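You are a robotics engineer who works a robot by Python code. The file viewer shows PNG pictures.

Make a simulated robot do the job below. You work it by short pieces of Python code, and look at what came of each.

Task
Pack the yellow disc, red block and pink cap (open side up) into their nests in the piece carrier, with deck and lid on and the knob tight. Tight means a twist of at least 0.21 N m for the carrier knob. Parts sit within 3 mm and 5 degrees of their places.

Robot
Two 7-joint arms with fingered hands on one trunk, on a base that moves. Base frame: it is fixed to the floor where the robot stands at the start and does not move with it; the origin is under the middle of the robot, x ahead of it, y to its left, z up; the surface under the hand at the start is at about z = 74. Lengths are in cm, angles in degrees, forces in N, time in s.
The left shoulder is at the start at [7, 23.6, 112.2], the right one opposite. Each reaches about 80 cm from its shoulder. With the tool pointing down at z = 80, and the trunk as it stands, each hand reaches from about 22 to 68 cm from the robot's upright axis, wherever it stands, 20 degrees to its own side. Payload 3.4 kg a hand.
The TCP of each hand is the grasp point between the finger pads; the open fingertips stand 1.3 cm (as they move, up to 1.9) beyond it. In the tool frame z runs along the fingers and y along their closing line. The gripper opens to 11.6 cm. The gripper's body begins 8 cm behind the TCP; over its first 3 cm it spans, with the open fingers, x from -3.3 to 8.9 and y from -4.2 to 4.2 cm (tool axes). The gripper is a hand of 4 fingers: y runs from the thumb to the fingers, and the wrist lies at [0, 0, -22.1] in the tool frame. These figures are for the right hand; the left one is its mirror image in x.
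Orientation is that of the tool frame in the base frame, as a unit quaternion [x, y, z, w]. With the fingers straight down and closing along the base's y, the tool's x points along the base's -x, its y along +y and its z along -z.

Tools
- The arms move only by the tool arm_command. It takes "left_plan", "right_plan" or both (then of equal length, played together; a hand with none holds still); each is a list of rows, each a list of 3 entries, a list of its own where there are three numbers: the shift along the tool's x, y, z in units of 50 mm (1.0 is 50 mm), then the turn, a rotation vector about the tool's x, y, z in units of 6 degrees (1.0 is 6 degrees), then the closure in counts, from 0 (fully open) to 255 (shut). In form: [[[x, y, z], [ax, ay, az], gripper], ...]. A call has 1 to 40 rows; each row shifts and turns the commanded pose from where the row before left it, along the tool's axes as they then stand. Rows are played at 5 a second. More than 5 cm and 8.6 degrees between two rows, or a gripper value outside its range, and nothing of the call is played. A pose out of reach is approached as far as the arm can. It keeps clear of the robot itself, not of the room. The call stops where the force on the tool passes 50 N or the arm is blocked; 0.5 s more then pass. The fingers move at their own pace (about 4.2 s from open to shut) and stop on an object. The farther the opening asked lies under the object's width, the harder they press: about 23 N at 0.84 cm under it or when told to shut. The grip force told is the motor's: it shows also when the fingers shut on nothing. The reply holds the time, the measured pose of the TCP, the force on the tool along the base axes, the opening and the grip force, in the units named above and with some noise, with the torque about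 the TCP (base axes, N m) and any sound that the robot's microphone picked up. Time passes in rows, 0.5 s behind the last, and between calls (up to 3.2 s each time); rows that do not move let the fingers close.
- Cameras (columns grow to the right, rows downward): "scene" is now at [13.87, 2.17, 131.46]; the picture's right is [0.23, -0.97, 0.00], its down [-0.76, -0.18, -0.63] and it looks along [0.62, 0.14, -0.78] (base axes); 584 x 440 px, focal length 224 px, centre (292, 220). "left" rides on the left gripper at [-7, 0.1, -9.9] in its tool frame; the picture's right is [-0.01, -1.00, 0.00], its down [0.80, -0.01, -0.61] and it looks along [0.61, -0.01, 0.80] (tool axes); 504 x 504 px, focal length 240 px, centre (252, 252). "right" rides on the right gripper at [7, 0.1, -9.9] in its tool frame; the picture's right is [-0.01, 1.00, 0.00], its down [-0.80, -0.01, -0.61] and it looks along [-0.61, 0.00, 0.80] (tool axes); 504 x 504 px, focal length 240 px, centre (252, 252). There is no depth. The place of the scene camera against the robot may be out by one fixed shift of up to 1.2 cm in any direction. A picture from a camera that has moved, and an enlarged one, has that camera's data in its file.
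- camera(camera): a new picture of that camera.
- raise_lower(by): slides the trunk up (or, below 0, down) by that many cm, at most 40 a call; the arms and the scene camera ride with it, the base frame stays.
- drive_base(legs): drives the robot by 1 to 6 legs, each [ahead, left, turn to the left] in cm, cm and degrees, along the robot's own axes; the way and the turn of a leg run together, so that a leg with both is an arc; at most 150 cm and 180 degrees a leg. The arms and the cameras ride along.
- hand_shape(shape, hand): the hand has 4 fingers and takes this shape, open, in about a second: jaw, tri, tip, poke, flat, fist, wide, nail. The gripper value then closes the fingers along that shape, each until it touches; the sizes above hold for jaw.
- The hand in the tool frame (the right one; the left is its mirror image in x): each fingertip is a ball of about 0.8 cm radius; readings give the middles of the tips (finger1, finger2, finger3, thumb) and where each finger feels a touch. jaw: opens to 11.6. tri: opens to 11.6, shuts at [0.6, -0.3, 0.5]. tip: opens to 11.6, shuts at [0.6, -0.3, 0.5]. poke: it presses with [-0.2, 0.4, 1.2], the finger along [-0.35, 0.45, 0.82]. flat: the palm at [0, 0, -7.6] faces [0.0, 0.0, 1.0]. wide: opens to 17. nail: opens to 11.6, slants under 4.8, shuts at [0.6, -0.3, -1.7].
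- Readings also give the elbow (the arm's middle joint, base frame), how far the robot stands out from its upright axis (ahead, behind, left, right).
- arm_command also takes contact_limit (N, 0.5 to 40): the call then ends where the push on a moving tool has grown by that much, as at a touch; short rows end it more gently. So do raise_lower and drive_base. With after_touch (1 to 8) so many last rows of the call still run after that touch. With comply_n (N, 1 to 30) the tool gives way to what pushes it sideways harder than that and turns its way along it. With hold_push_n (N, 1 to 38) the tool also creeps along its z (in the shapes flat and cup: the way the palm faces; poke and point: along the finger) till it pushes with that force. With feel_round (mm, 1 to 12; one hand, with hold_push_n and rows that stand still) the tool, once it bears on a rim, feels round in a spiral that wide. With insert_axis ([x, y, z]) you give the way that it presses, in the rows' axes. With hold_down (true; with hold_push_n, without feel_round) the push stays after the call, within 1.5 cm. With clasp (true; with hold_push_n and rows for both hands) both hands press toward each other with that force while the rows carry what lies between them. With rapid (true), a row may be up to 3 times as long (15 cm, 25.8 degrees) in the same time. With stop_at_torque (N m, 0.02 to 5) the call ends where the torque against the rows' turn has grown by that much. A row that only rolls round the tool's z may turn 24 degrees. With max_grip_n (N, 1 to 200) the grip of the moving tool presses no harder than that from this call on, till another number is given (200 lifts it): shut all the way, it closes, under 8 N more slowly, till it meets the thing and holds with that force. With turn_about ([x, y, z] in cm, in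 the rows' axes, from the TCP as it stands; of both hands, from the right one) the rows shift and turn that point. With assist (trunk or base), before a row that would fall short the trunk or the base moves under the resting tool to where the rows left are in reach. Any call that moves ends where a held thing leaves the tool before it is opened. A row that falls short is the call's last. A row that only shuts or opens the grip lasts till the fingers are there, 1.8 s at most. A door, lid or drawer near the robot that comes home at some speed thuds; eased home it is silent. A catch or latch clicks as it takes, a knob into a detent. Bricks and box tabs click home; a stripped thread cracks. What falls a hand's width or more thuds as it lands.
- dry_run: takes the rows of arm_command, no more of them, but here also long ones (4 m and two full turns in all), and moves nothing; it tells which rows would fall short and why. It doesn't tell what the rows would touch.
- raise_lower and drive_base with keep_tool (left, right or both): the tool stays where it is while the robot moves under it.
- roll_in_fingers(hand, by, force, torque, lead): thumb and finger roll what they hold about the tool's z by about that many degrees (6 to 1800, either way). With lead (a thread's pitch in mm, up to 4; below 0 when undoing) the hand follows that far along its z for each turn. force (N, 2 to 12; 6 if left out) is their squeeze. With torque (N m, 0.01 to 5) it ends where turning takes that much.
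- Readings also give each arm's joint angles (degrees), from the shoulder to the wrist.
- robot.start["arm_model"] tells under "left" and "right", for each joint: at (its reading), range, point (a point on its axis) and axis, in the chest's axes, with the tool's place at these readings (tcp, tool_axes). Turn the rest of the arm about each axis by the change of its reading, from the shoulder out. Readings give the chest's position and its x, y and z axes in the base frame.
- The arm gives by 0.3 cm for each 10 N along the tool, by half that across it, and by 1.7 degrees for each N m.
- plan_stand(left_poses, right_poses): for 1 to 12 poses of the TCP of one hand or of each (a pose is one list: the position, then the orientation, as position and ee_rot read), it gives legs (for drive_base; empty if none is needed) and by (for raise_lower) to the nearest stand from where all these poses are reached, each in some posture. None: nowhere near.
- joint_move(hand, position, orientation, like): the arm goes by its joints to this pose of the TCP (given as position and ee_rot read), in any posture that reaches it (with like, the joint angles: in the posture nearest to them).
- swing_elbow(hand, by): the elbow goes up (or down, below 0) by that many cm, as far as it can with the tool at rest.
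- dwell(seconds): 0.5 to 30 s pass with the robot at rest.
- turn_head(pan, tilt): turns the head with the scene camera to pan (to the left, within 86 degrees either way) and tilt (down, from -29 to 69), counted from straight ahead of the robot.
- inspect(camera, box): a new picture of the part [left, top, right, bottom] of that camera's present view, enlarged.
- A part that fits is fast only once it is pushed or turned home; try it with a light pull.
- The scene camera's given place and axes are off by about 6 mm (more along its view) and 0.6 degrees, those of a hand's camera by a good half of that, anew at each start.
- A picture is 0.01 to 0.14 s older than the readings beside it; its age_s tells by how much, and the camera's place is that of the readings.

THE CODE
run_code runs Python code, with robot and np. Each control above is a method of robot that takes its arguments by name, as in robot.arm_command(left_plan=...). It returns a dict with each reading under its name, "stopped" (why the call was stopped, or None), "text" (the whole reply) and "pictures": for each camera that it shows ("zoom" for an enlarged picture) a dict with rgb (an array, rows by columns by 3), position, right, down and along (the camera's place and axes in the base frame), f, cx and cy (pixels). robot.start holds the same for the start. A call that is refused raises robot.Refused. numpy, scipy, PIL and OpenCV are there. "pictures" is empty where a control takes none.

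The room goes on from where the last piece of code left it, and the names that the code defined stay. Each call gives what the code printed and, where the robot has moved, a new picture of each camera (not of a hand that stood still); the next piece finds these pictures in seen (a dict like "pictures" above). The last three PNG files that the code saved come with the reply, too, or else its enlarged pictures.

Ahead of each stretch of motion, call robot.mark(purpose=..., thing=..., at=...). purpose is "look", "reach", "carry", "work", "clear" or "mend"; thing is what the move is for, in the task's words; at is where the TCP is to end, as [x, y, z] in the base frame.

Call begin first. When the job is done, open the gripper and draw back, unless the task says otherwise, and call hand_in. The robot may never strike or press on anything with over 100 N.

Request:
begin()

```text
The code runs in /workdir/runs/start0.
time: 0.0
left_position: [34.78, 36.35, 98.8]
left_ee_rot: [0.0, 1.0, 0.001, -0.001]
left_wrist_force: [-0.1, 0.5, 0.5]
left_ft_torque: [0.01, -0.02, 0.02]
left_finger_gap: 11.57
left_grasp_force: 0.0
left_shape: jaw
left_fingertips: [[-1.89, 6.6, 0.57], [1.89, 6.63, 0.51], [1.9, -6.6, 0.53], [-1.91, -6.61, 0.51]]
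left_joint angles: [13.7, 78.7, 9.0, 125.7, 94.3, -114.9, 127.1]
left_elbow: [10.81, 50.53, 108.31]
right_position: [47.45, 0.64, 96.32]
right_ee_rot: [0.0, 1.0, -0.001, -0.001]
right_wrist_force: [-1.0, 0.3, 0.2]
right_ft_torque: [0.02, 0.0, 0.02]
right_finger_gap: 11.56
right_grasp_force: 0.1
right_shape: jaw
right_fingertips: [[1.9, 6.49, 0.46], [-1.95, 6.61, 0.5], [-1.92, -6.56, 0.53], [2.0, -6.52, 0.49]]
right_joint angles: [74.8, 6.3, -59.4, 82.3, 69.2, -115.3, -22.9]
right_elbow: [34.07, -24.2, 106.57]
trunk travel left (down, up): [-62.9, 31.1]
robot x, y, heading: [0.11, -0.07, -0.0]
stands out: [52.1, 26.3, 57.8, 31.0]
chest position: [0.33, 0.23, 112.08]
chest axes: [[1.0, 0.0, -0.0025], [0.0, 1.0, -0.0015], [0.0025, 0.0015, 1.0]]
head pan, tilt: [13.0, 50.7]
at 0 s; pictures: scene, right, left
```

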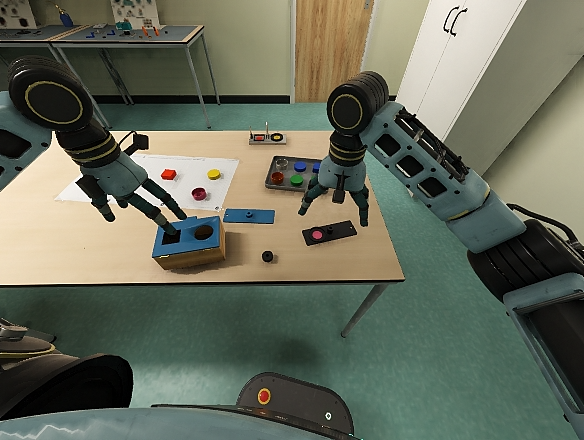

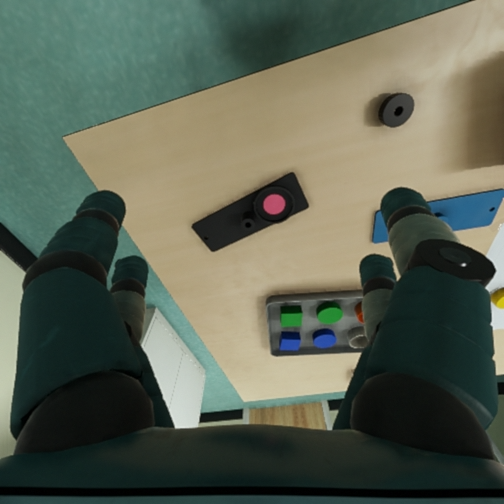

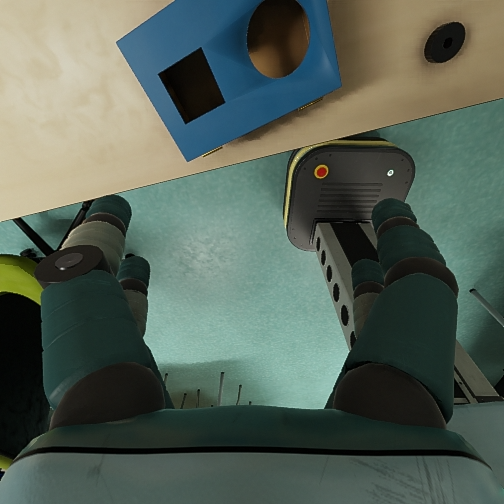

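```python
print(robot.start.keys())
for k,v in robot.start['pictures'].items():
    print(k,{a:b for a,b in v.items() if a!='rgb'})
Z={}
for n,b in dict(a=[240,110,300,160],b=[215,195,285,245],c=[295,205,365,255]).items():
    r=robot.inspect(camera='scene',box=b)
    Z[n]=r['pictures']['zoom']
    print(r['text']);print({a:b for a,b in Z[n].items() if a!='rgb'},Z[n]['rgb'].shape)
```

```text
dict_keys(['stopped', 'text', 'time', 'left_position', 'left_ee_rot', 'left_wrist_force', 'left_ft_torque', 'left_finger_gap', 'left_grasp_force', 'left_shape', 'left_fingertips', 'left_joint angles', 'left_elbow', 'right_position', 'right_ee_rot', 'right_wrist_force', 'right_ft_torque', 'right_finger_gap', 'right_grasp_force', 'right_shape', 'right_fingertips', 'right_joint angles', 'right_elbow', 'trunk travel left (down, up)', 'robot x, y, heading', 'stands out', 'chest position', 'chest axes', 'head pan, tilt', 'pictures', 'arm_model'])
scene {'position': array([ 13.87,   2.17, 131.46]), 'right': array([ 2.254e-01, -9.743e-01,  9.000e-04]), 'down': array([-0.7552, -0.1753, -0.6317]), 'along': array([ 0.6156,  0.1417, -0.7752]), 'f': 223.9, 'cx': 292.0, 'cy': 220.0, 'age_s': 0.032}
right {'position': array([ 40.46,   0.69, 106.1 ]), 'right': array([ 0.0087,  1.    , -0.001 ]), 'down': array([ 0.7958, -0.0064,  0.6055]), 'along': array([ 0.6054, -0.0061, -0.7958]), 'f': 239.5, 'cx': 252.0, 'cy': 252.0, 'age_s': 0.041}
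left {'position': array([ 41.93,  36.47, 108.78]), 'right': array([ 1.e-02, -1.e+00,  5.e-04]), 'down': array([-0.7938, -0.0076,  0.6081]), 'along': array([-0.6081, -0.0065, -0.7939]), 'f': 239.5, 'cx': 252.0, 'cy': 252.0, 'age_s': 0.038}
8.80 times; it has an f, cx and cy of its own
{'position': array([ 13.87,   2.17, 131.46]), 'right': array([ 2.254e-01, -9.743e-01,  9.000e-04]), 'down': array([-0.7552, -0.1753, -0.6317]), 'along': array([ 0.6156,  0.1417, -0.7752]), 'f': 1970.7, 'cx': 485.6, 'cy': 968.0, 'age_s': 0.032} (440, 584, 3)
8.34 times; it has an f, cx and cy of its own
{'position': array([ 13.87,   2.17, 131.46]), 'right': array([ 2.254e-01, -9.743e-01,  9.000e-04]), 'down': array([-0.7552, -0.1753, -0.6317]), 'along': array([ 0.6156,  0.1417, -0.7752]), 'f': 1868.4, 'cx': 642.4, 'cy': 220.0, 'age_s': 0.032} (440, 584, 3)
8.34 times; it has an f, cx and cy of its own
{'position': array([ 13.87,   2.17, 131.46]), 'right': array([ 2.254e-01, -9.743e-01,  9.000e-04]), 'down': array([-0.7552, -0.1753, -0.6317]), 'along': array([ 0.6156,  0.1417, -0.7752]), 'f': 1868.4, 'cx': -25.0, 'cy': 136.6, 'age_s': 0.032} (440, 584, 3)
at 0 s; pictures: 002_zoom.png, 003_zoom.png, 004_zoom.png
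```

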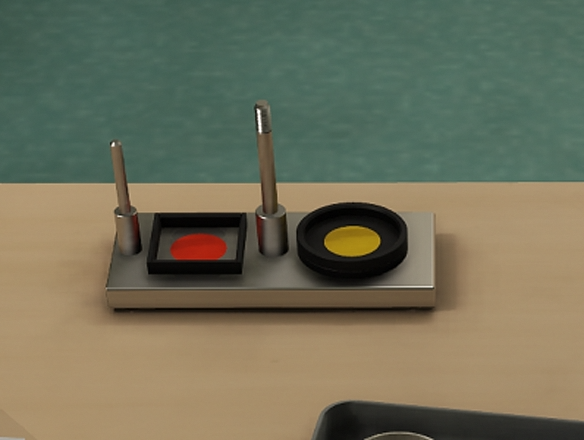

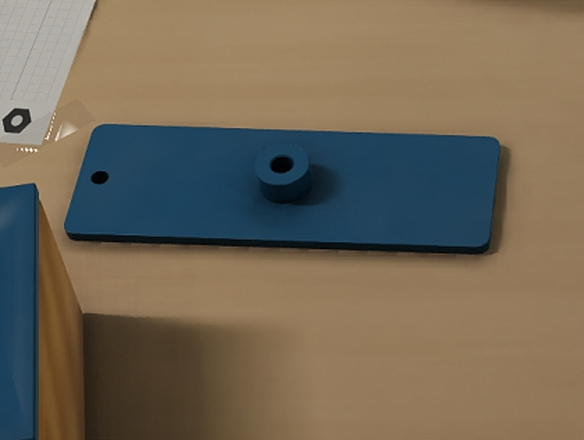

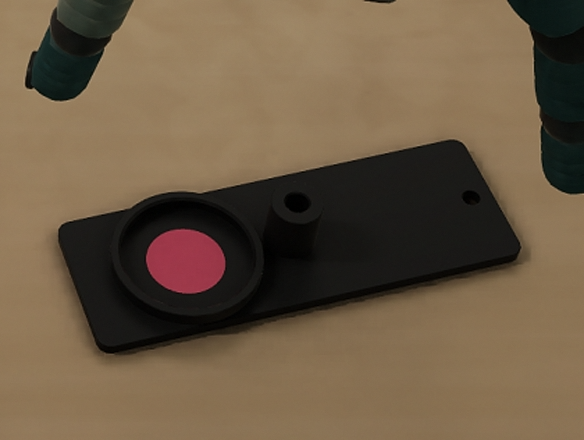

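```python
for n,b in dict(d=[150,155,235,210],e=[245,240,295,275],f=[255,145,335,200]).items():
    r=robot.inspect(camera='scene',box=b)
    Z[n]=r['pictures']['zoom']
    print(r['text']);print({a:b for a,b in Z[n].items() if a!='rgb'},Z[n]['rgb'].shape)
print(robot.start['arm_model'])
```

```text
6.87 times; it has an f, cx and cy of its own
{'position': array([ 13.87,   2.17, 131.46]), 'right': array([ 2.254e-01, -9.743e-01,  9.000e-04]), 'down': array([-0.7552, -0.1753, -0.6317]), 'along': array([ 0.6156,  0.1417, -0.7752]), 'f': 1538.7, 'cx': 975.6, 'cy': 477.6, 'age_s': 0.032} (440, 584, 3)
11.68 times; it has an f, cx and cy of its own
{'position': array([ 13.87,   2.17, 131.46]), 'right': array([ 2.254e-01, -9.743e-01,  9.000e-04]), 'down': array([-0.7552, -0.1753, -0.6317]), 'along': array([ 0.6156,  0.1417, -0.7752]), 'f': 2615.7, 'cx': 549.0, 'cy': -218.0, 'age_s': 0.032} (440, 584, 3)
7.30 times; it has an f, cx and cy of its own
{'position': array([ 13.87,   2.17, 131.46]), 'right': array([ 2.254e-01, -9.743e-01,  9.000e-04]), 'down': array([-0.7552, -0.1753, -0.6317]), 'along': array([ 0.6156,  0.1417, -0.7752]), 'f': 1634.8, 'cx': 270.1, 'cy': 566.8, 'age_s': 0.032} (440, 584, 3)
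{'left': {'at': [13.66, 78.71, 9.0, 125.68, 94.26, -114.9, 127.11], 'range': [[-66.0, 170.0], [-23.0, 147.0], [-147.0, 147.0], [2.0, 144.0], [-164.0, 164.0], [-115.0, 115.0], [-172.0, 172.0]], 'point': [[6.72, 16.75, 0.05], [6.72, 23.44, 0.06], [7.11, 31.49, -1.49], [10.65, 50.36, -4.0], [19.31, 47.37, 0.31], [34.21, 36.07, 9.03], [34.23, 36.08, 3.53]], 'axis': [[0.0, -1.0, -0.0015], [0.9711, -0.0003, 0.2385], [-0.0467, -0.9809, 0.1886], [0.383, -0.192, -0.9036], [-0.7221, 0.5478, -0.4225], [-0.6029, -0.7978, -0.0039], [-0.0036, -0.0022, 1.0]], 'slides': [False, False, False, False, False, False, False], 'tcp': [34.29, 36.12, -13.11], 'tool_axes': [[-1.0, -0.0006, -0.0036], [-0.0006, 1.0, 0.0022], [0.0036, 0.0022, -1.0]]}, 'right': {'at': [74.83, 6.3, -59.36, 82.33, 69.16, -115.3, -22.88], 'range': [[-66.0, 170.0], [-23.0, 147.0], [-147.0, 147.0], [2.0, 144.0], [-164.0, 164.0], [-115.0, 115.0], [-172.0, 172.0]], 'point': [[6.72, -17.08, 0.0], [6.72, -23.77, -0.01], [14.6, -24.67, -2.13], [33.62, -24.32, -5.72], [39.66, -16.87, -2.45], [46.87, 0.31, 6.43], [46.89, 0.31, 0.93]], 'axis': [[0.0, -1.0, -0.0015], [-0.2593, 0.0014, -0.9658], [0.96, -0.1094, -0.2579], [0.1691, -0.5078, 0.8447], [0.3496, 0.8323, 0.4303], [0.9214, -0.3886, 0.0032], [0.0042, 0.0017, -1.0]], 'slides': [False, False, False, False, False, False, False], 'tcp': [46.96, 0.34, -15.71], 'tool_axes': [[-1.0, -0.0002, -0.0042], [-0.0002, 1.0, 0.0017], [0.0042, 0.0017, -1.0]]}}
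at 0 s; pictures: 005_zoom.png, 006_zoom.png, 007_zoom.png
```

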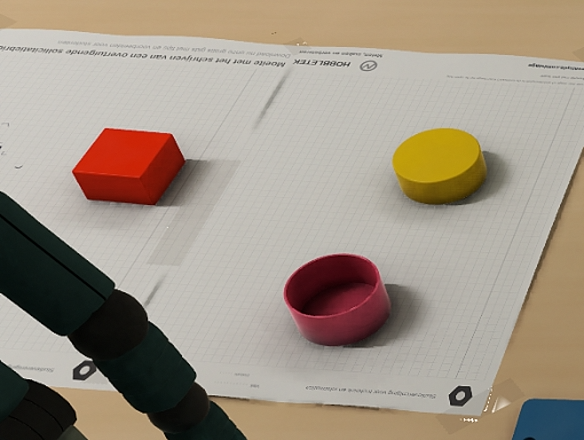

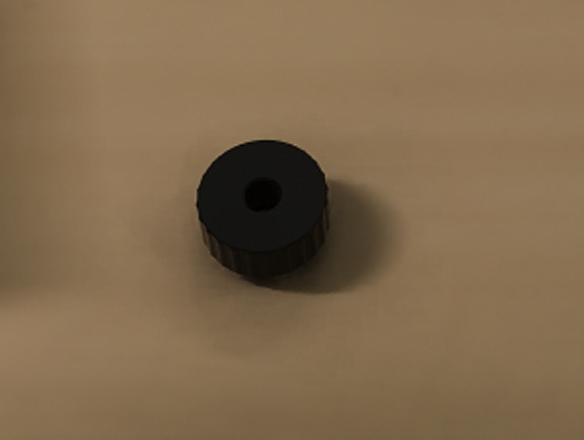

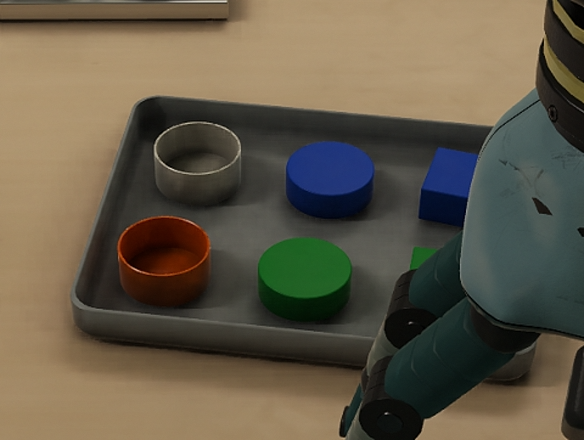

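```python
import cv2
from PIL import Image
from scipy.spatial.transform import Rotation as Rot
from scipy.optimize import least_squares
np.set_printoptions(precision=2,suppress=True)
def ray(p,u,v):
    d=p['along']+p['right']*(u-p['cx'])/p['f']+p['down']*(v-p['cy'])/p['f']
    return np.array(p['position'],float),d/np.linalg.norm(d)
def onz(p,u,v,z):
    o,d=ray(p,u,v);return o+d*(z-o[2])/d[2]
def proj(p,X):
    d=np.asarray(X,float)-p['position']
    zz=d@p['along']
    return np.stack([p['cx']+p['f']*(d@p['right'])/zz,p['cy']+p['f']*(d@p['down'])/zz],-1)
def tri(obs):
    A=np.zeros((3,3));b=np.zeros(3)
    for p,u,v in obs:
        o,d=ray(p,u,v);M=np.eye(3)-np.outer(d,d);A+=M;b+=M@o
    X=np.linalg.solve(A,b)
    return X,[np.linalg.norm(np.cross(X-ray(*q)[0],ray(*q)[1])) for q in obs]
S0=robot.start['pictures']
print('carrier',[onz(Z['a'],*q) for q in [(108,308,74),(436,308,74),(106,289,75),(436,287,75),(436,212,75),(198,247,75),(352,241,75),(272,250,75),(130,250,75)]])
print('lid',[onz(Z['b'],*q) for q in [(95,124,74.5),(502,137,74.5),(491,247,74.5),(62,234,74.5),(100,177,74.5)]])
print('deck',[onz(Z['c'],*q) for q in [(55,224,74.5),(462,138,74.5),(524,252,74.5),(100,350,74.5),(472,197,74.5),(186,261,74.5)]])
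print('parts',[onz(Z['d'],*q) for q in [(122,152,76),(437,155,76),(332,285,76)]])
print('knob',tri([(Z['e'],263,195),(S0['right'],398,110),(S0['left'],446,42)]))
print('table',[onz(S0['scene'],u,v,74) for u,v in [(404,279),(0,285),(60,131),(330,131)]])
for n,b in dict(g=[180,150,324,294],h=[355,68,439,152],i=[370,150,504,284]).items():
    r=robot.inspect(camera='right',box=b)
    Z[n]=r['pictures']['zoom']
```

```text
carrier [array([97.98, 41.62, 74.  ]), array([101.83,  25.1 ,  74.  ]), array([98.13, 41.63, 75.  ]), array([102.16,  25.16,  75.  ]), array([109.19,  26.91,  75.  ]), array([102.99,  38.28,  75.  ]), array([105.39,  30.54,  75.  ]), array([103.59,  34.4 ,  75.  ]), array([101.9 ,  41.66,  75.  ])]
lid [array([58.98, 35.61, 74.5 ]), array([62.06, 19.15, 74.5 ]), array([56.45, 18.01, 74.5 ]), array([53.29, 34.51, 74.5 ]), array([56.35, 34.25, 74.5 ])]
deck [array([55.63,  8.67, 74.5 ]), array([63.36, -6.09, 74.5 ]), array([58.32, -8.71, 74.5 ]), array([50.47,  5.97, 74.5 ]), array([60.5 , -6.65, 74.5 ]), array([55.05,  3.56, 74.5 ])]
parts [array([70.05, 64.3 , 76.  ]), array([73.81, 46.97, 76.  ]), array([62.91, 47.65, 76.  ])]
knob (array([44.12, 16.39, 75.79]), [np.float64(0.2612502249817577), np.float64(0.21025539961134493), np.float64(0.20199853354005076)])
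table [array([ 46.19, -21.75,  74.  ]), array([20.  , 83.68, 74.  ]), array([ 88.53, 135.79,  74.  ]), array([118.5 ,   7.22,  74.  ])]
at 0 s; pictures: 008_zoom.png, 009_zoom.png, 010_zoom.png
```

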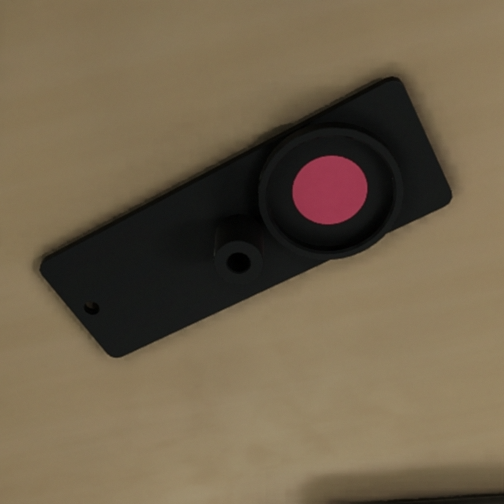

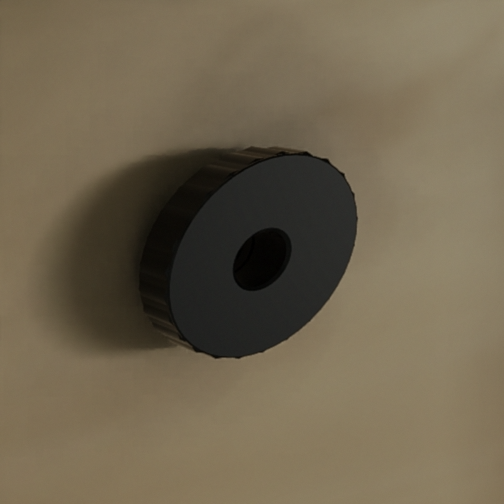

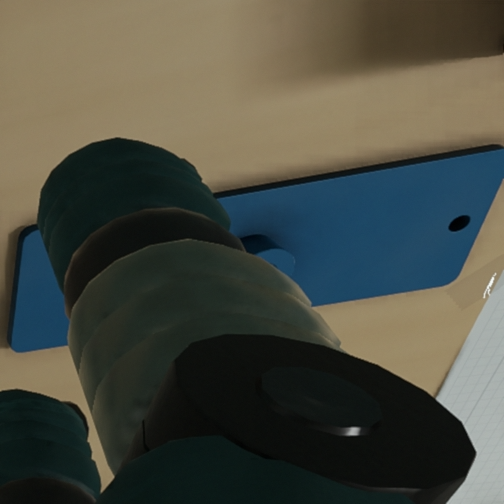

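```python
print(tri([(S0['scene'],264,396),(S0['left'],321,171)]))
print(tri([(S0['scene'],328.5,416),(S0['left'],390,173)]))
r=robot.inspect(camera='left',box=[250,120,504,420]);Z['base']=r['pictures']['zoom']
r=robot.inspect(camera='scene',box=[0,260,420,440]);Z['base2']=r['pictures']['zoom']
def Rdown(yaw):
    return Rot.from_euler('z',yaw,degrees=True)*Rot.from_quat([0,1,0,0])
def pose(p,yaw): return list(map(float,p))+list(map(float,Rdown(yaw).as_quat()))
for h in ['left','right']:
    for ps in [[pose([103.6,34.4,80],14)],[pose([103.6,34.4,80],14),pose([70,64,76],14),pose([57,27,76],14)]]:
        r=robot.plan_stand(**{h+'_poses':ps});print(h,r['text'] if r else r)
```

```text
(array([13.63, 12.4 , 25.62]), [np.float64(0.3615301107104045), np.float64(0.361530110710408)])
(array([ 13.42, -11.53,  26.2 ]), [np.float64(0.2990057177992939), np.float64(0.2990057177992886)])
left legs: [[90.0, -30.0, 0.0]]
by: 0.0
left legs: None
by: None
right legs: [[82.5, -15.0, 0.0], [0.0, 0.0, 90.0]]
by: 0.0
right legs: [[120.0, 67.5, 0.0], [0.0, 0.0, -90.0]]
by: -10.0
at 0 s; pictures: scene, 011_zoom.png, 012_zoom.png
```

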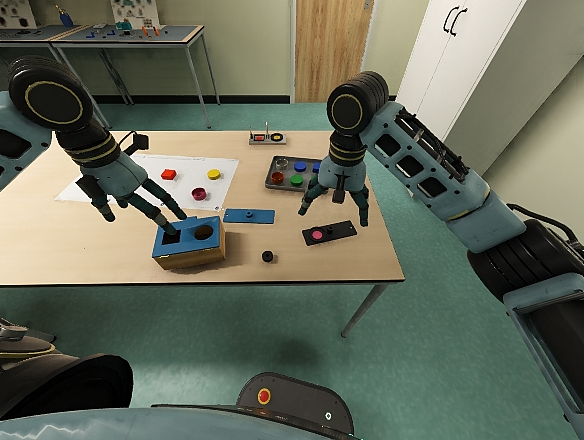

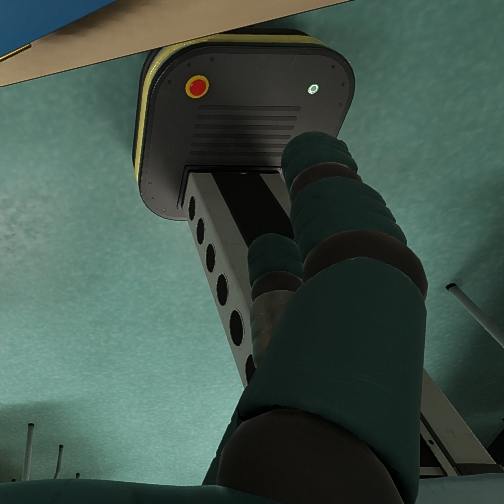

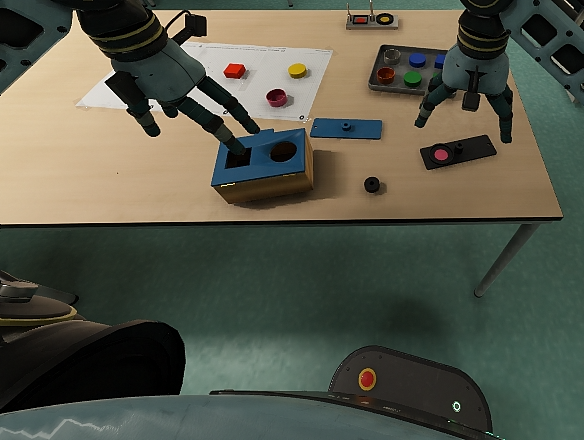

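```python
A=np.radians(13.9);eD=np.array([np.cos(A),np.sin(A),0]);eT=np.array([-np.sin(A),np.cos(A),0])
def dt(X): return np.array([X@eD,X@eT,X[2]])
s=S0['scene']
print('foot',dt(onz(s,343,335,0)),'corner',dt(onz(s,404,279,74)),'right edge',dt(onz(s,368,180,74)),'far',dt(onz(s,320,131,74)),dt(onz(s,150,131,74)))
print('cabinet',onz(s,425,175,0),onz(s,440,165,0))
b=Z['base']
print('column',onz(b,188,172,25),onz(b,278,172,25),onz(b,182,205,25))
print('base',[onz(b,u,v,22) for u,v in [(240,40),(170,50),(135,150),(145,208),(330,45),(354,90)]], onz(b,240,28,8))
print('box',tri([(s,152,257),(S0['left'],188,161)]),tri([(s,220,246),(S0['left'],342,86)]))
d=Z['d']
for z in [75.5,76]:
    P=[onz(d,u,v,z) for u,v in [(104,127),(171,133),(143,177),(72,171)]]
    print(z,P,[np.linalg.norm(P[i]-P[i-1]) for i in range(4)])
print([onz(d,u,v,74) for u,v in [(186,161),(155,205),(87,199)]])
r=robot.inspect(camera='scene',box=[330,130,584,400])
r=robot.inspect(camera='right',box=[40,100,300,440])
print(dt(onz(S0['right'],63,137,74)),dt(onz(S0['right'],243,401,74)),dt(onz(S0['right'],340,401,74)),dt(onz(S0['right'],470,0,74)))
r=robot.camera(camera='right');print(r['text'])
```

```text
foot [ 41.48 -29.     0.  ] corner [ 39.61 -32.21  74.  ] right edge [ 80.37 -31.75  74.  ] far [116.83 -16.56  74.  ] [117.96  66.6   74.  ]
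cabinet [196.79 -79.38   0.  ] [215.51 -95.3    0.  ]
column [-6.96 10.2  25.  ] [ -6.75 -11.38  25.  ] [-16.62  10.06  25.  ]
base [array([22.  ,  4.04, 22.  ]), array([19.94, 17.9 , 22.  ]), array([-2.8 , 22.97, 22.  ]), array([-19.77,  18.75,  22.  ]), array([ 21.23, -14.5 ,  22.  ]), array([ 12.1 , -23.28,  22.  ])] [21.36 -0.54  8.  ]
box (array([33.74, 43.42, 81.33]), [np.float64(0.12970495327626286), np.float64(0.12970495327626888)]) (array([40.75, 27.9 , 81.27]), [np.float64(0.05652794392601607), np.float64(0.056527943926014894)])
75.5 [array([72.33, 67.14, 75.5 ]), array([72.71, 63.09, 75.5 ]), array([68.88, 62.49, 75.5 ]), array([68.44, 66.65, 75.5 ])] [np.float64(3.921272430464894), np.float64(4.070097142212113), np.float64(3.8819066057013996), np.float64(4.177888984212898)]
76 [array([71.81, 66.56, 76.  ]), array([72.19, 62.55, 76.  ]), array([68.39, 61.96, 76.  ]), array([67.95, 66.07, 76.  ])] [np.float64(3.886236043487898), np.float64(4.033731013350316), np.float64(3.8472219505396525), np.float64(4.140559740251023)]
[array([72.19, 62.48, 74.  ]), array([68.34, 62.11, 74.  ]), array([67.93, 66.13, 74.  ])]
[ 40.03 -33.32  74.  ] [120.37 -32.84  74.  ] [128.    -2.79  74.  ] [39.47 11.95 74.  ]
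taken
at 0 s; pictures: 018_zoom.png, 019_zoom.png
```

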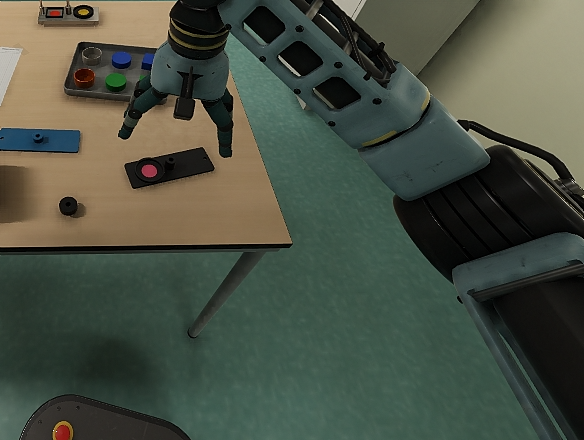

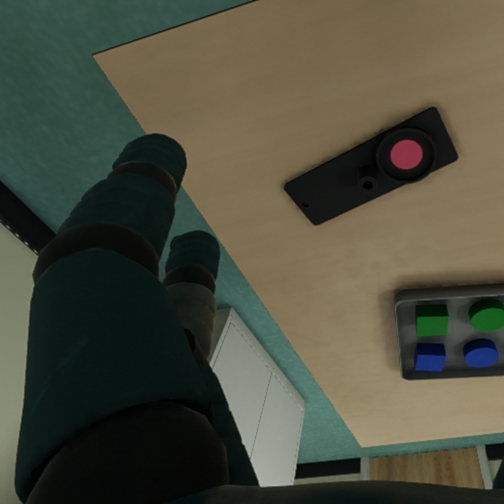

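```python
AM=robot.start['arm_model']
def fk(h,q):
    m=AM[h];R=np.eye(3);t=np.zeros(3);pts=[]
    for i in range(7):
        a=np.array(m['axis'][i]);a/=np.linalg.norm(a);p=np.array(m['point'][i])
        pts.append(R@p+t)
        Ri=Rot.from_rotvec(a*np.radians(q[i]-m['at'][i])).as_matrix()
        t=t+R@(p-Ri@p);R=R@Ri
    return R@np.array(m['tcp'])+t,R@np.array(m['tool_axes']).T,pts
def rows_between(p0,R0,p1,R1,g=0,step=4.5,ast=8):
    p0=np.array(p0,float);p1=np.array(p1,float)
    rv=(R0.inv()*R1).as_rotvec()
    n=int(max(1,np.ceil(np.linalg.norm(p1-p0)/step),np.ceil(np.degrees(np.linalg.norm(rv))/ast)))
    out=[];R=R0
    for i in range(n):
        out.append([list(map(float,R.inv().apply((p1-p0)/n)/5)),list(map(float,np.degrees(rv)/n/6)),g]);R=R*Rot.from_rotvec(rv/n)
    return out
def dry(h,wps,st=None):
    st=st or robot.start
    p=np.array(st[h+'_position']);R=Rot.from_quat(st[h+'_ee_rot']);rows=[]
    for p1,R1 in wps:
        rows+=rows_between(p,R,p1,R1,step=12,ast=25);p=np.array(p1,float);R=R1
    return robot.dry_run(**{h+'_plan':rows})
def torob(X,stand):
    d,t,hd=stand;o=eD*d+eT*t
    return Rot.from_euler('z',-hd,degrees=True).apply(np.array(X,float)-o)
W=dict(car=[103.6,34.4,80],deck=[57,0,75],lid=[57.7,26.8,75],knob=[44.1,16.4,75],cap=[62.9,47.65,75.5])
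for stand in [(85,-33.5,80)]:
    print({k:torob(v,stand) for k,v in W.items()})
    hd=stand[2]
    for k,yaw in [('car',104),('car',-76),('deck',-62),('deck',118),('lid',100),('knob',60),('cap',60)]:
        X=torob(W[k],stand)
        r=dry('left',[(X+[0,0,10],Rdown(yaw-hd)),(X,Rdown(yaw-hd))]);print(k,yaw,r['text'])
    X=torob(W['car'],stand)
    r=dry('right',[(X+[0,0,10],Rdown(104-hd)),(X,Rdown(104-hd))]);print('right',r['text'])
```

```text
{'car': array([48.06, -4.77, 80.  ]), 'deck': array([ 6.09, 35.15, 75.  ]), 'lid': array([32.6 , 39.11, 75.  ]), 'knob': array([20. , 50.7, 75. ]), 'cap': array([54.04, 37.61, 75.5 ])}
car 104 left hand would fall short: row 3, 4, 5 (row 3: joint 6, 7 at its end (1 is at the shoulder); short by 6.0 cm and 4.0 degrees; the last pose is in reach with the trunk moved by 15.0 cm; with assist the robot looks for a place from which the rows are in reach)
left fingertips at the last pose, as now bent (base frame): [[47.0, 2.0, 79.6], [43.5, 0.5, 79.6], [48.9, -11.6, 79.7], [52.4, -10.1, 79.7]]
car -76 left hand would fall short: row 6, 7, 8 (row 6: the arm would meet the other arm; short by 6.5 cm and 23.0 degrees; the last pose is in reach with the trunk moved by 15.0 cm; with assist the robot looks for a place from which the rows are in reach)
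left fingertips at the last pose, as now bent (base frame): [[48.9, -11.6, 79.7], [52.4, -10.1, 79.7], [47.0, 2.0, 79.7], [43.6, 0.4, 79.7]]
deck -62 left hand would fall short: row 2, 3, 4, 5, 6, 7 (row 2: joint 4, 6 at its end (1 is at the shoulder); short by 1.4 cm and 6.0 degrees; the last pose is in reach with the trunk moved by 10.0 cm; with assist the robot looks for a place from which the rows are in reach)
left fingertips at the last pose, as now bent (base frame): [[8.6, 28.7, 74.5], [11.6, 31.0, 74.5], [3.4, 41.4, 74.5], [0.4, 39.1, 74.5]]
deck 118 left hand would fall short: row 1, 2, 3, 4 (row 1: joint 4, 6 at its end (1 is at the shoulder); short by 1.4 cm and 1.0 degrees; the last pose is in reach with the trunk moved by 10.0 cm; with assist the robot looks for a place from which the rows are in reach)
left fingertips at the last pose, as now bent (base frame): [[3.4, 41.4, 74.5], [0.4, 39.1, 74.5], [8.6, 28.7, 74.5], [11.6, 31.0, 74.5]]
lid 100 every row is in reach
left fingertips at the last pose, as now bent (base frame): [[32.0, 45.9, 74.6], [28.5, 44.6, 74.5], [33.0, 32.2, 74.6], [36.5, 33.5, 74.6]]
knob 60 every row is in reach
left fingertips at the last pose, as now bent (base frame): [[23.9, 56.2, 74.5], [20.4, 57.5, 74.5], [15.8, 45.1, 74.5], [19.4, 43.8, 74.5]]
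cap 60 every row is in reach
left fingertips at the last pose, as now bent (base frame): [[58.0, 43.1, 75.1], [54.4, 44.4, 75.1], [49.9, 32.0, 75.1], [53.5, 30.7, 75.1]]
right every row is in reach
right fingertips at the last pose, as now bent (base frame): [[43.6, 0.4, 79.5], [47.0, 1.9, 79.5], [52.4, -10.1, 79.5], [48.9, -11.7, 79.5]]
at 0 s; pictures: scene
```

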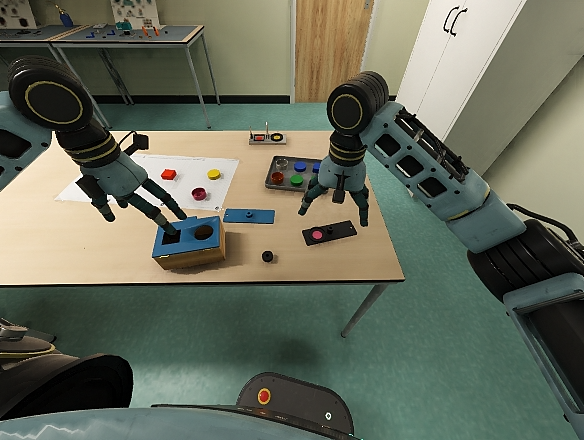

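```python
CH=np.array([0.22,0.3,112.08])
def ikm(h,X,R,dz=0,seeds=6,rng=np.random.default_rng(0)):
    m=AM[h];lo,hi=np.array(m['range']).T;Xc=np.array(X)-CH-[0,0,dz];Rm=R.as_matrix();best=None
    mid=(lo+hi)/2
    for s in range(seeds):
        q0=np.array([40,30,-30,80,60,-90,0.])+rng.normal(0,1,7)*[25,20,30,25,30,10,80]
        q0=np.clip(q0,lo+1,hi-1)
        def f(q):
            p,Rq,_=fk(h,q);mg=np.minimum(q-lo,hi-q)
            return np.r_[p-Xc,20*Rot.from_matrix(Rq@Rm.T).as_rotvec(),0.004*np.maximum(0,25-mg)]
        r=least_squares(f,q0,bounds=(lo,hi),max_nfev=40)
        e=np.linalg.norm(r.fun[:6]);mg=np.minimum(r.x-lo,hi-r.x).min()
        sc=(e>0.1,e if e>0.1 else -mg)
        if best is None or sc<best[0]: best=(sc,e,mg,r.x)
        if e<0.1 and mg>20: break
    return best[1:]
stand=(85,-33.5,78);hd=78
for dz in [6,10]:
  for h,X,yaw in [('left',[102.7,38.4,77.5],104),('left',[103.6,34.4,79],104),('left',[103.6,34.4,88],104),('left',[57,0,75.5],-62),('left',[57,0,84],-62),('left',[62.9,47.65,76.5],70),('right',[104.6,30.4,77.5],104)]:
    e,mg,q=ikm(h,torob(X,stand),Rdown(yaw-hd),dz,seeds=3);print(dz,h,X,yaw,round(e,2),round(mg),q.round())
for i in range(3):
    r=robot.camera(camera='right');p=r['pictures']['right'];print(r.keys(),p['position'],p['along'].tolist())
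```

```text
6 left [102.7, 38.4, 77.5] 104 0.0 14 [ 48.  -9. -47.  50.  28. -91. 157.]
6 left [103.6, 34.4, 79] 104 0.0 12 [ 40.  -9. -44.  64.  21. -99. 160.]
6 left [103.6, 34.4, 88] 104 0.0 4 [  48.   -7.  -46.   73.   31. -111.  166.]
6 left [57, 0, 75.5] -62 0.0 0 [   5.  108. -100.  144.   -7.  -35.   43.]
6 left [57, 0, 84] -62 4.97 0 [  11.  131. -105.  144.  -11.   -3.   41.]
6 left [62.9, 47.65, 76.5] 70 0.0 28 [ 37.  39. -32.  63.  49. -87.  87.]
6 right [104.6, 30.4, 77.5] 104 0.0 25 [ 49.  20. -72.  87.  52. -90. -55.]
10 left [102.7, 38.4, 77.5] 104 0.0 13 [ 50. -10. -54.  40.  34. -82. 156.]
10 left [103.6, 34.4, 79] 104 0.0 12 [ 38. -11. -44.  57.  19. -92. 158.]
10 left [103.6, 34.4, 88] 104 0.0 9 [  43.   -8.  -44.   70.   25. -106.  163.]
10 left [57, 0, 75.5] -62 0.0 8 [  27.  100. -120.  136.   -4.  -36.   38.]
10 left [57, 0, 84] -62 2.89 0 [  37.  127. -124.  144.   25.  -22.   -2.]
10 left [62.9, 47.65, 76.5] 70 0.0 27 [ 32.  23.  -6.  55.  22. -88.  74.]
10 right [104.6, 30.4, 77.5] 104 0.0 23 [ 35.  13. -57.  81.  36. -92. -65.]
dict_keys(['stopped', 'text', 'taken', 'pictures']) [ 40.46   0.69 106.1 ] [0.6054, -0.0061, -0.7958]
dict_keys(['stopped', 'text', 'taken', 'pictures']) [ 40.46   0.69 106.1 ] [0.6054, -0.0061, -0.7958]
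dict_keys(['stopped', 'text', 'taken', 'pictures']) [ 40.46   0.69 106.1 ] [0.6054, -0.0061, -0.7958]
at 0 s; pictures: none, as the robot has not moved
```

```python
# keep full-detail views from the start for later triangulation
def zoomat(cam,X,half,pic=None):
    p=pic or robot.camera(camera=cam)['pictures'][cam]
    u,v=proj(p,X);H,Wd=p['rgb'].shape[:2];hy=half*H/Wd
    u=np.clip(u,half,Wd-half);v=np.clip(v,hy,H-hy)
    return robot.inspect(camera=cam,box=[int(round(u-half)),int(round(v-hy)),int(round(u-half))+int(2*half),int(round(v-hy))+int(round(2*hy))])['pictures']['zoom']
def legs_to(cur,goals):
    x,y,h=cur;out=[]
    for gx,gy,gh in goals:
        th=np.radians(gh-h);k=1 if abs(th)<1e-6 else (th/2)/np.sin(th/2)
        v=Rot.from_euler('z',-np.radians(h)-th/2).apply([gx-x,gy-y,0])*k
        out.append([float(round(v[0],1)),float(round(v[1],1)),float(round(gh-h,1))]);x,y,h=gx,gy,gh
    return out
def st2(d,t,h): o=eD*d+eT*t;return (o[0],o[1],h)
robot.mark(purpose='reach',thing='yellow disc and red block',at=[73.8,47.0,76.5])
L=legs_to((0,0,0),[st2(35,20,25)]);print(L)
last=robot.drive_base(legs=L);print(last['text'],st2(35,20,25))
```

```text
[[34.8, 21.0, 25.0]]
time: 2.7
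left_position: [46.43, 75.34, 98.89]
left_ee_rot: [-0.212, 0.977, -0.001, -0.001]
left_wrist_force: [0.1, 0.4, -0.3]
left_ft_torque: [-0.01, 0.01, 0.0]
left_finger_gap: 11.57
left_grasp_force: 0.0
left_shape: jaw
left_fingertips: [[-1.89, 6.6, 0.57], [1.89, 6.63, 0.51], [1.9, -6.6, 0.53], [-1.91, -6.61, 0.51]]
left_joint angles: [13.7, 78.7, 9.0, 125.8, 94.4, -114.9, 127.3]
left_elbow: [18.66, 78.53, 108.02]
right_position: [72.69, 47.97, 96.41]
right_ee_rot: [-0.211, 0.977, 0.0, -0.001]
right_wrist_force: [0.8, -0.2, 0.5]
right_ft_torque: [0.0, 0.01, 0.01]
right_finger_gap: 11.56
right_grasp_force: 0.1
right_shape: jaw
right_fingertips: [[1.9, 6.49, 0.46], [-1.95, 6.61, 0.5], [-1.92, -6.56, 0.53], [2.0, -6.52, 0.49]]
right_joint angles: [74.8, 6.4, -59.3, 82.6, 69.3, -115.5, -22.7]
right_elbow: [70.86, 19.88, 106.04]
trunk travel left (down, up): [-62.9, 31.1]
robot x, y, heading: [29.98, 27.87, 24.6]
stands out: [51.9, 26.3, 57.6, 31.2]
chest position: [29.97, 28.06, 112.21]
chest axes: [[0.9106, 0.4134, -0.0016], [-0.4134, 0.9106, -0.0004], [0.0013, 0.001, 1.0]]
head pan, tilt: [13.0, 50.7] (np.float64(29.170516005691404), np.float64(27.822311118268047), 25)
at 3 s; pictures: scene, right, left
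```

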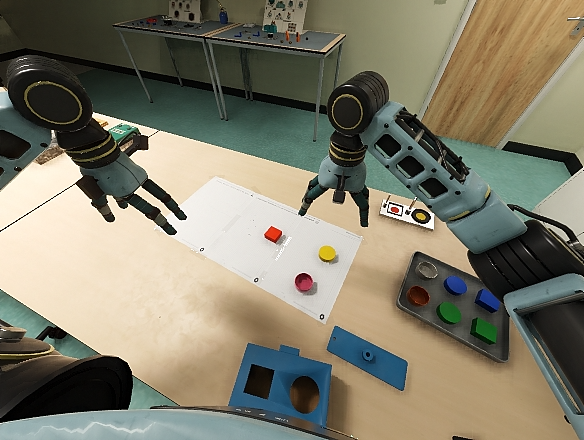

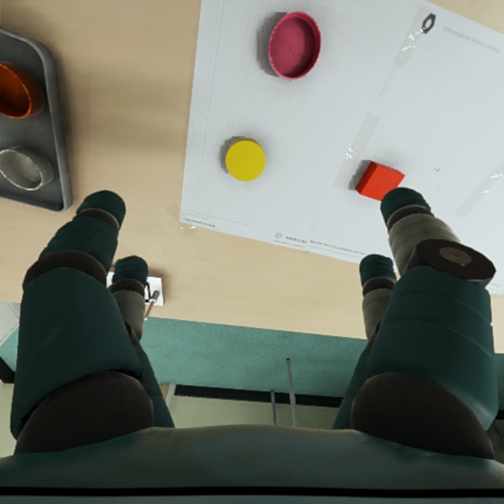

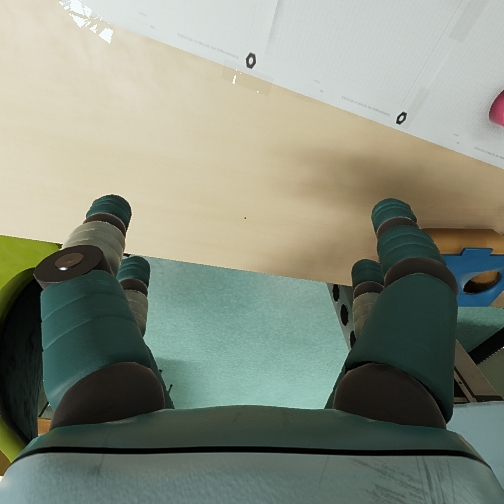

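```python
V={0:dict(S0),1:dict(seen)};ST={0:robot.start,1:last}
for k in 'abcdef': Z[k]['key']=(0,'scene')
for k in 'ghi': Z[k]['key']=(0,'right')
for i in V:
    for c in V[i]: V[i][c]['key']=(i,c)
vid=1
def zz(name,cam,X,half):
    Z[name]=zoomat(cam,X,half,V[vid].get(cam));Z[name]['key']=(vid,cam);return Z[name]
def montage(names,fn='m.png',cols=2,gamma=1):
    W_=584;H_=504;rows=(len(names)+cols-1)//cols
    im=np.zeros((rows*H_,cols*W_,3),np.uint8)
    for i,n in enumerate(names):
        a=(Z[n]['rgb'] if isinstance(n,str) else n)
        if gamma!=1: a=(255*(a/255.)**gamma).astype(np.uint8)
        im[(i//cols)*H_:(i//cols)*H_+a.shape[0],(i%cols)*W_:(i%cols)*W_+a.shape[1]]=a
    Image.fromarray(im).save(fn)
zz('s1d','scene',[73.8,47,75],36);zz('s1b','scene',[70,64.3,75],36);zz('s1c','scene',[62.9,47.6,75],36);zz('s1l','scene',[57.7,26.8,75],56);zz('s1k','scene',[103.6,34.4,77],44)
zz('r1d','right',[73.8,47,75],42);zz('r1b','right',[70,64.3,75],42);zz('r1c','right',[62.9,47.6,75],42)
montage(['s1d','r1d','s1b','r1b'],'m1.png');montage(['s1c','r1c','s1l','s1k'],'m2.png')
```

```text
at 3 s; pictures: m1.png, m2.png
```

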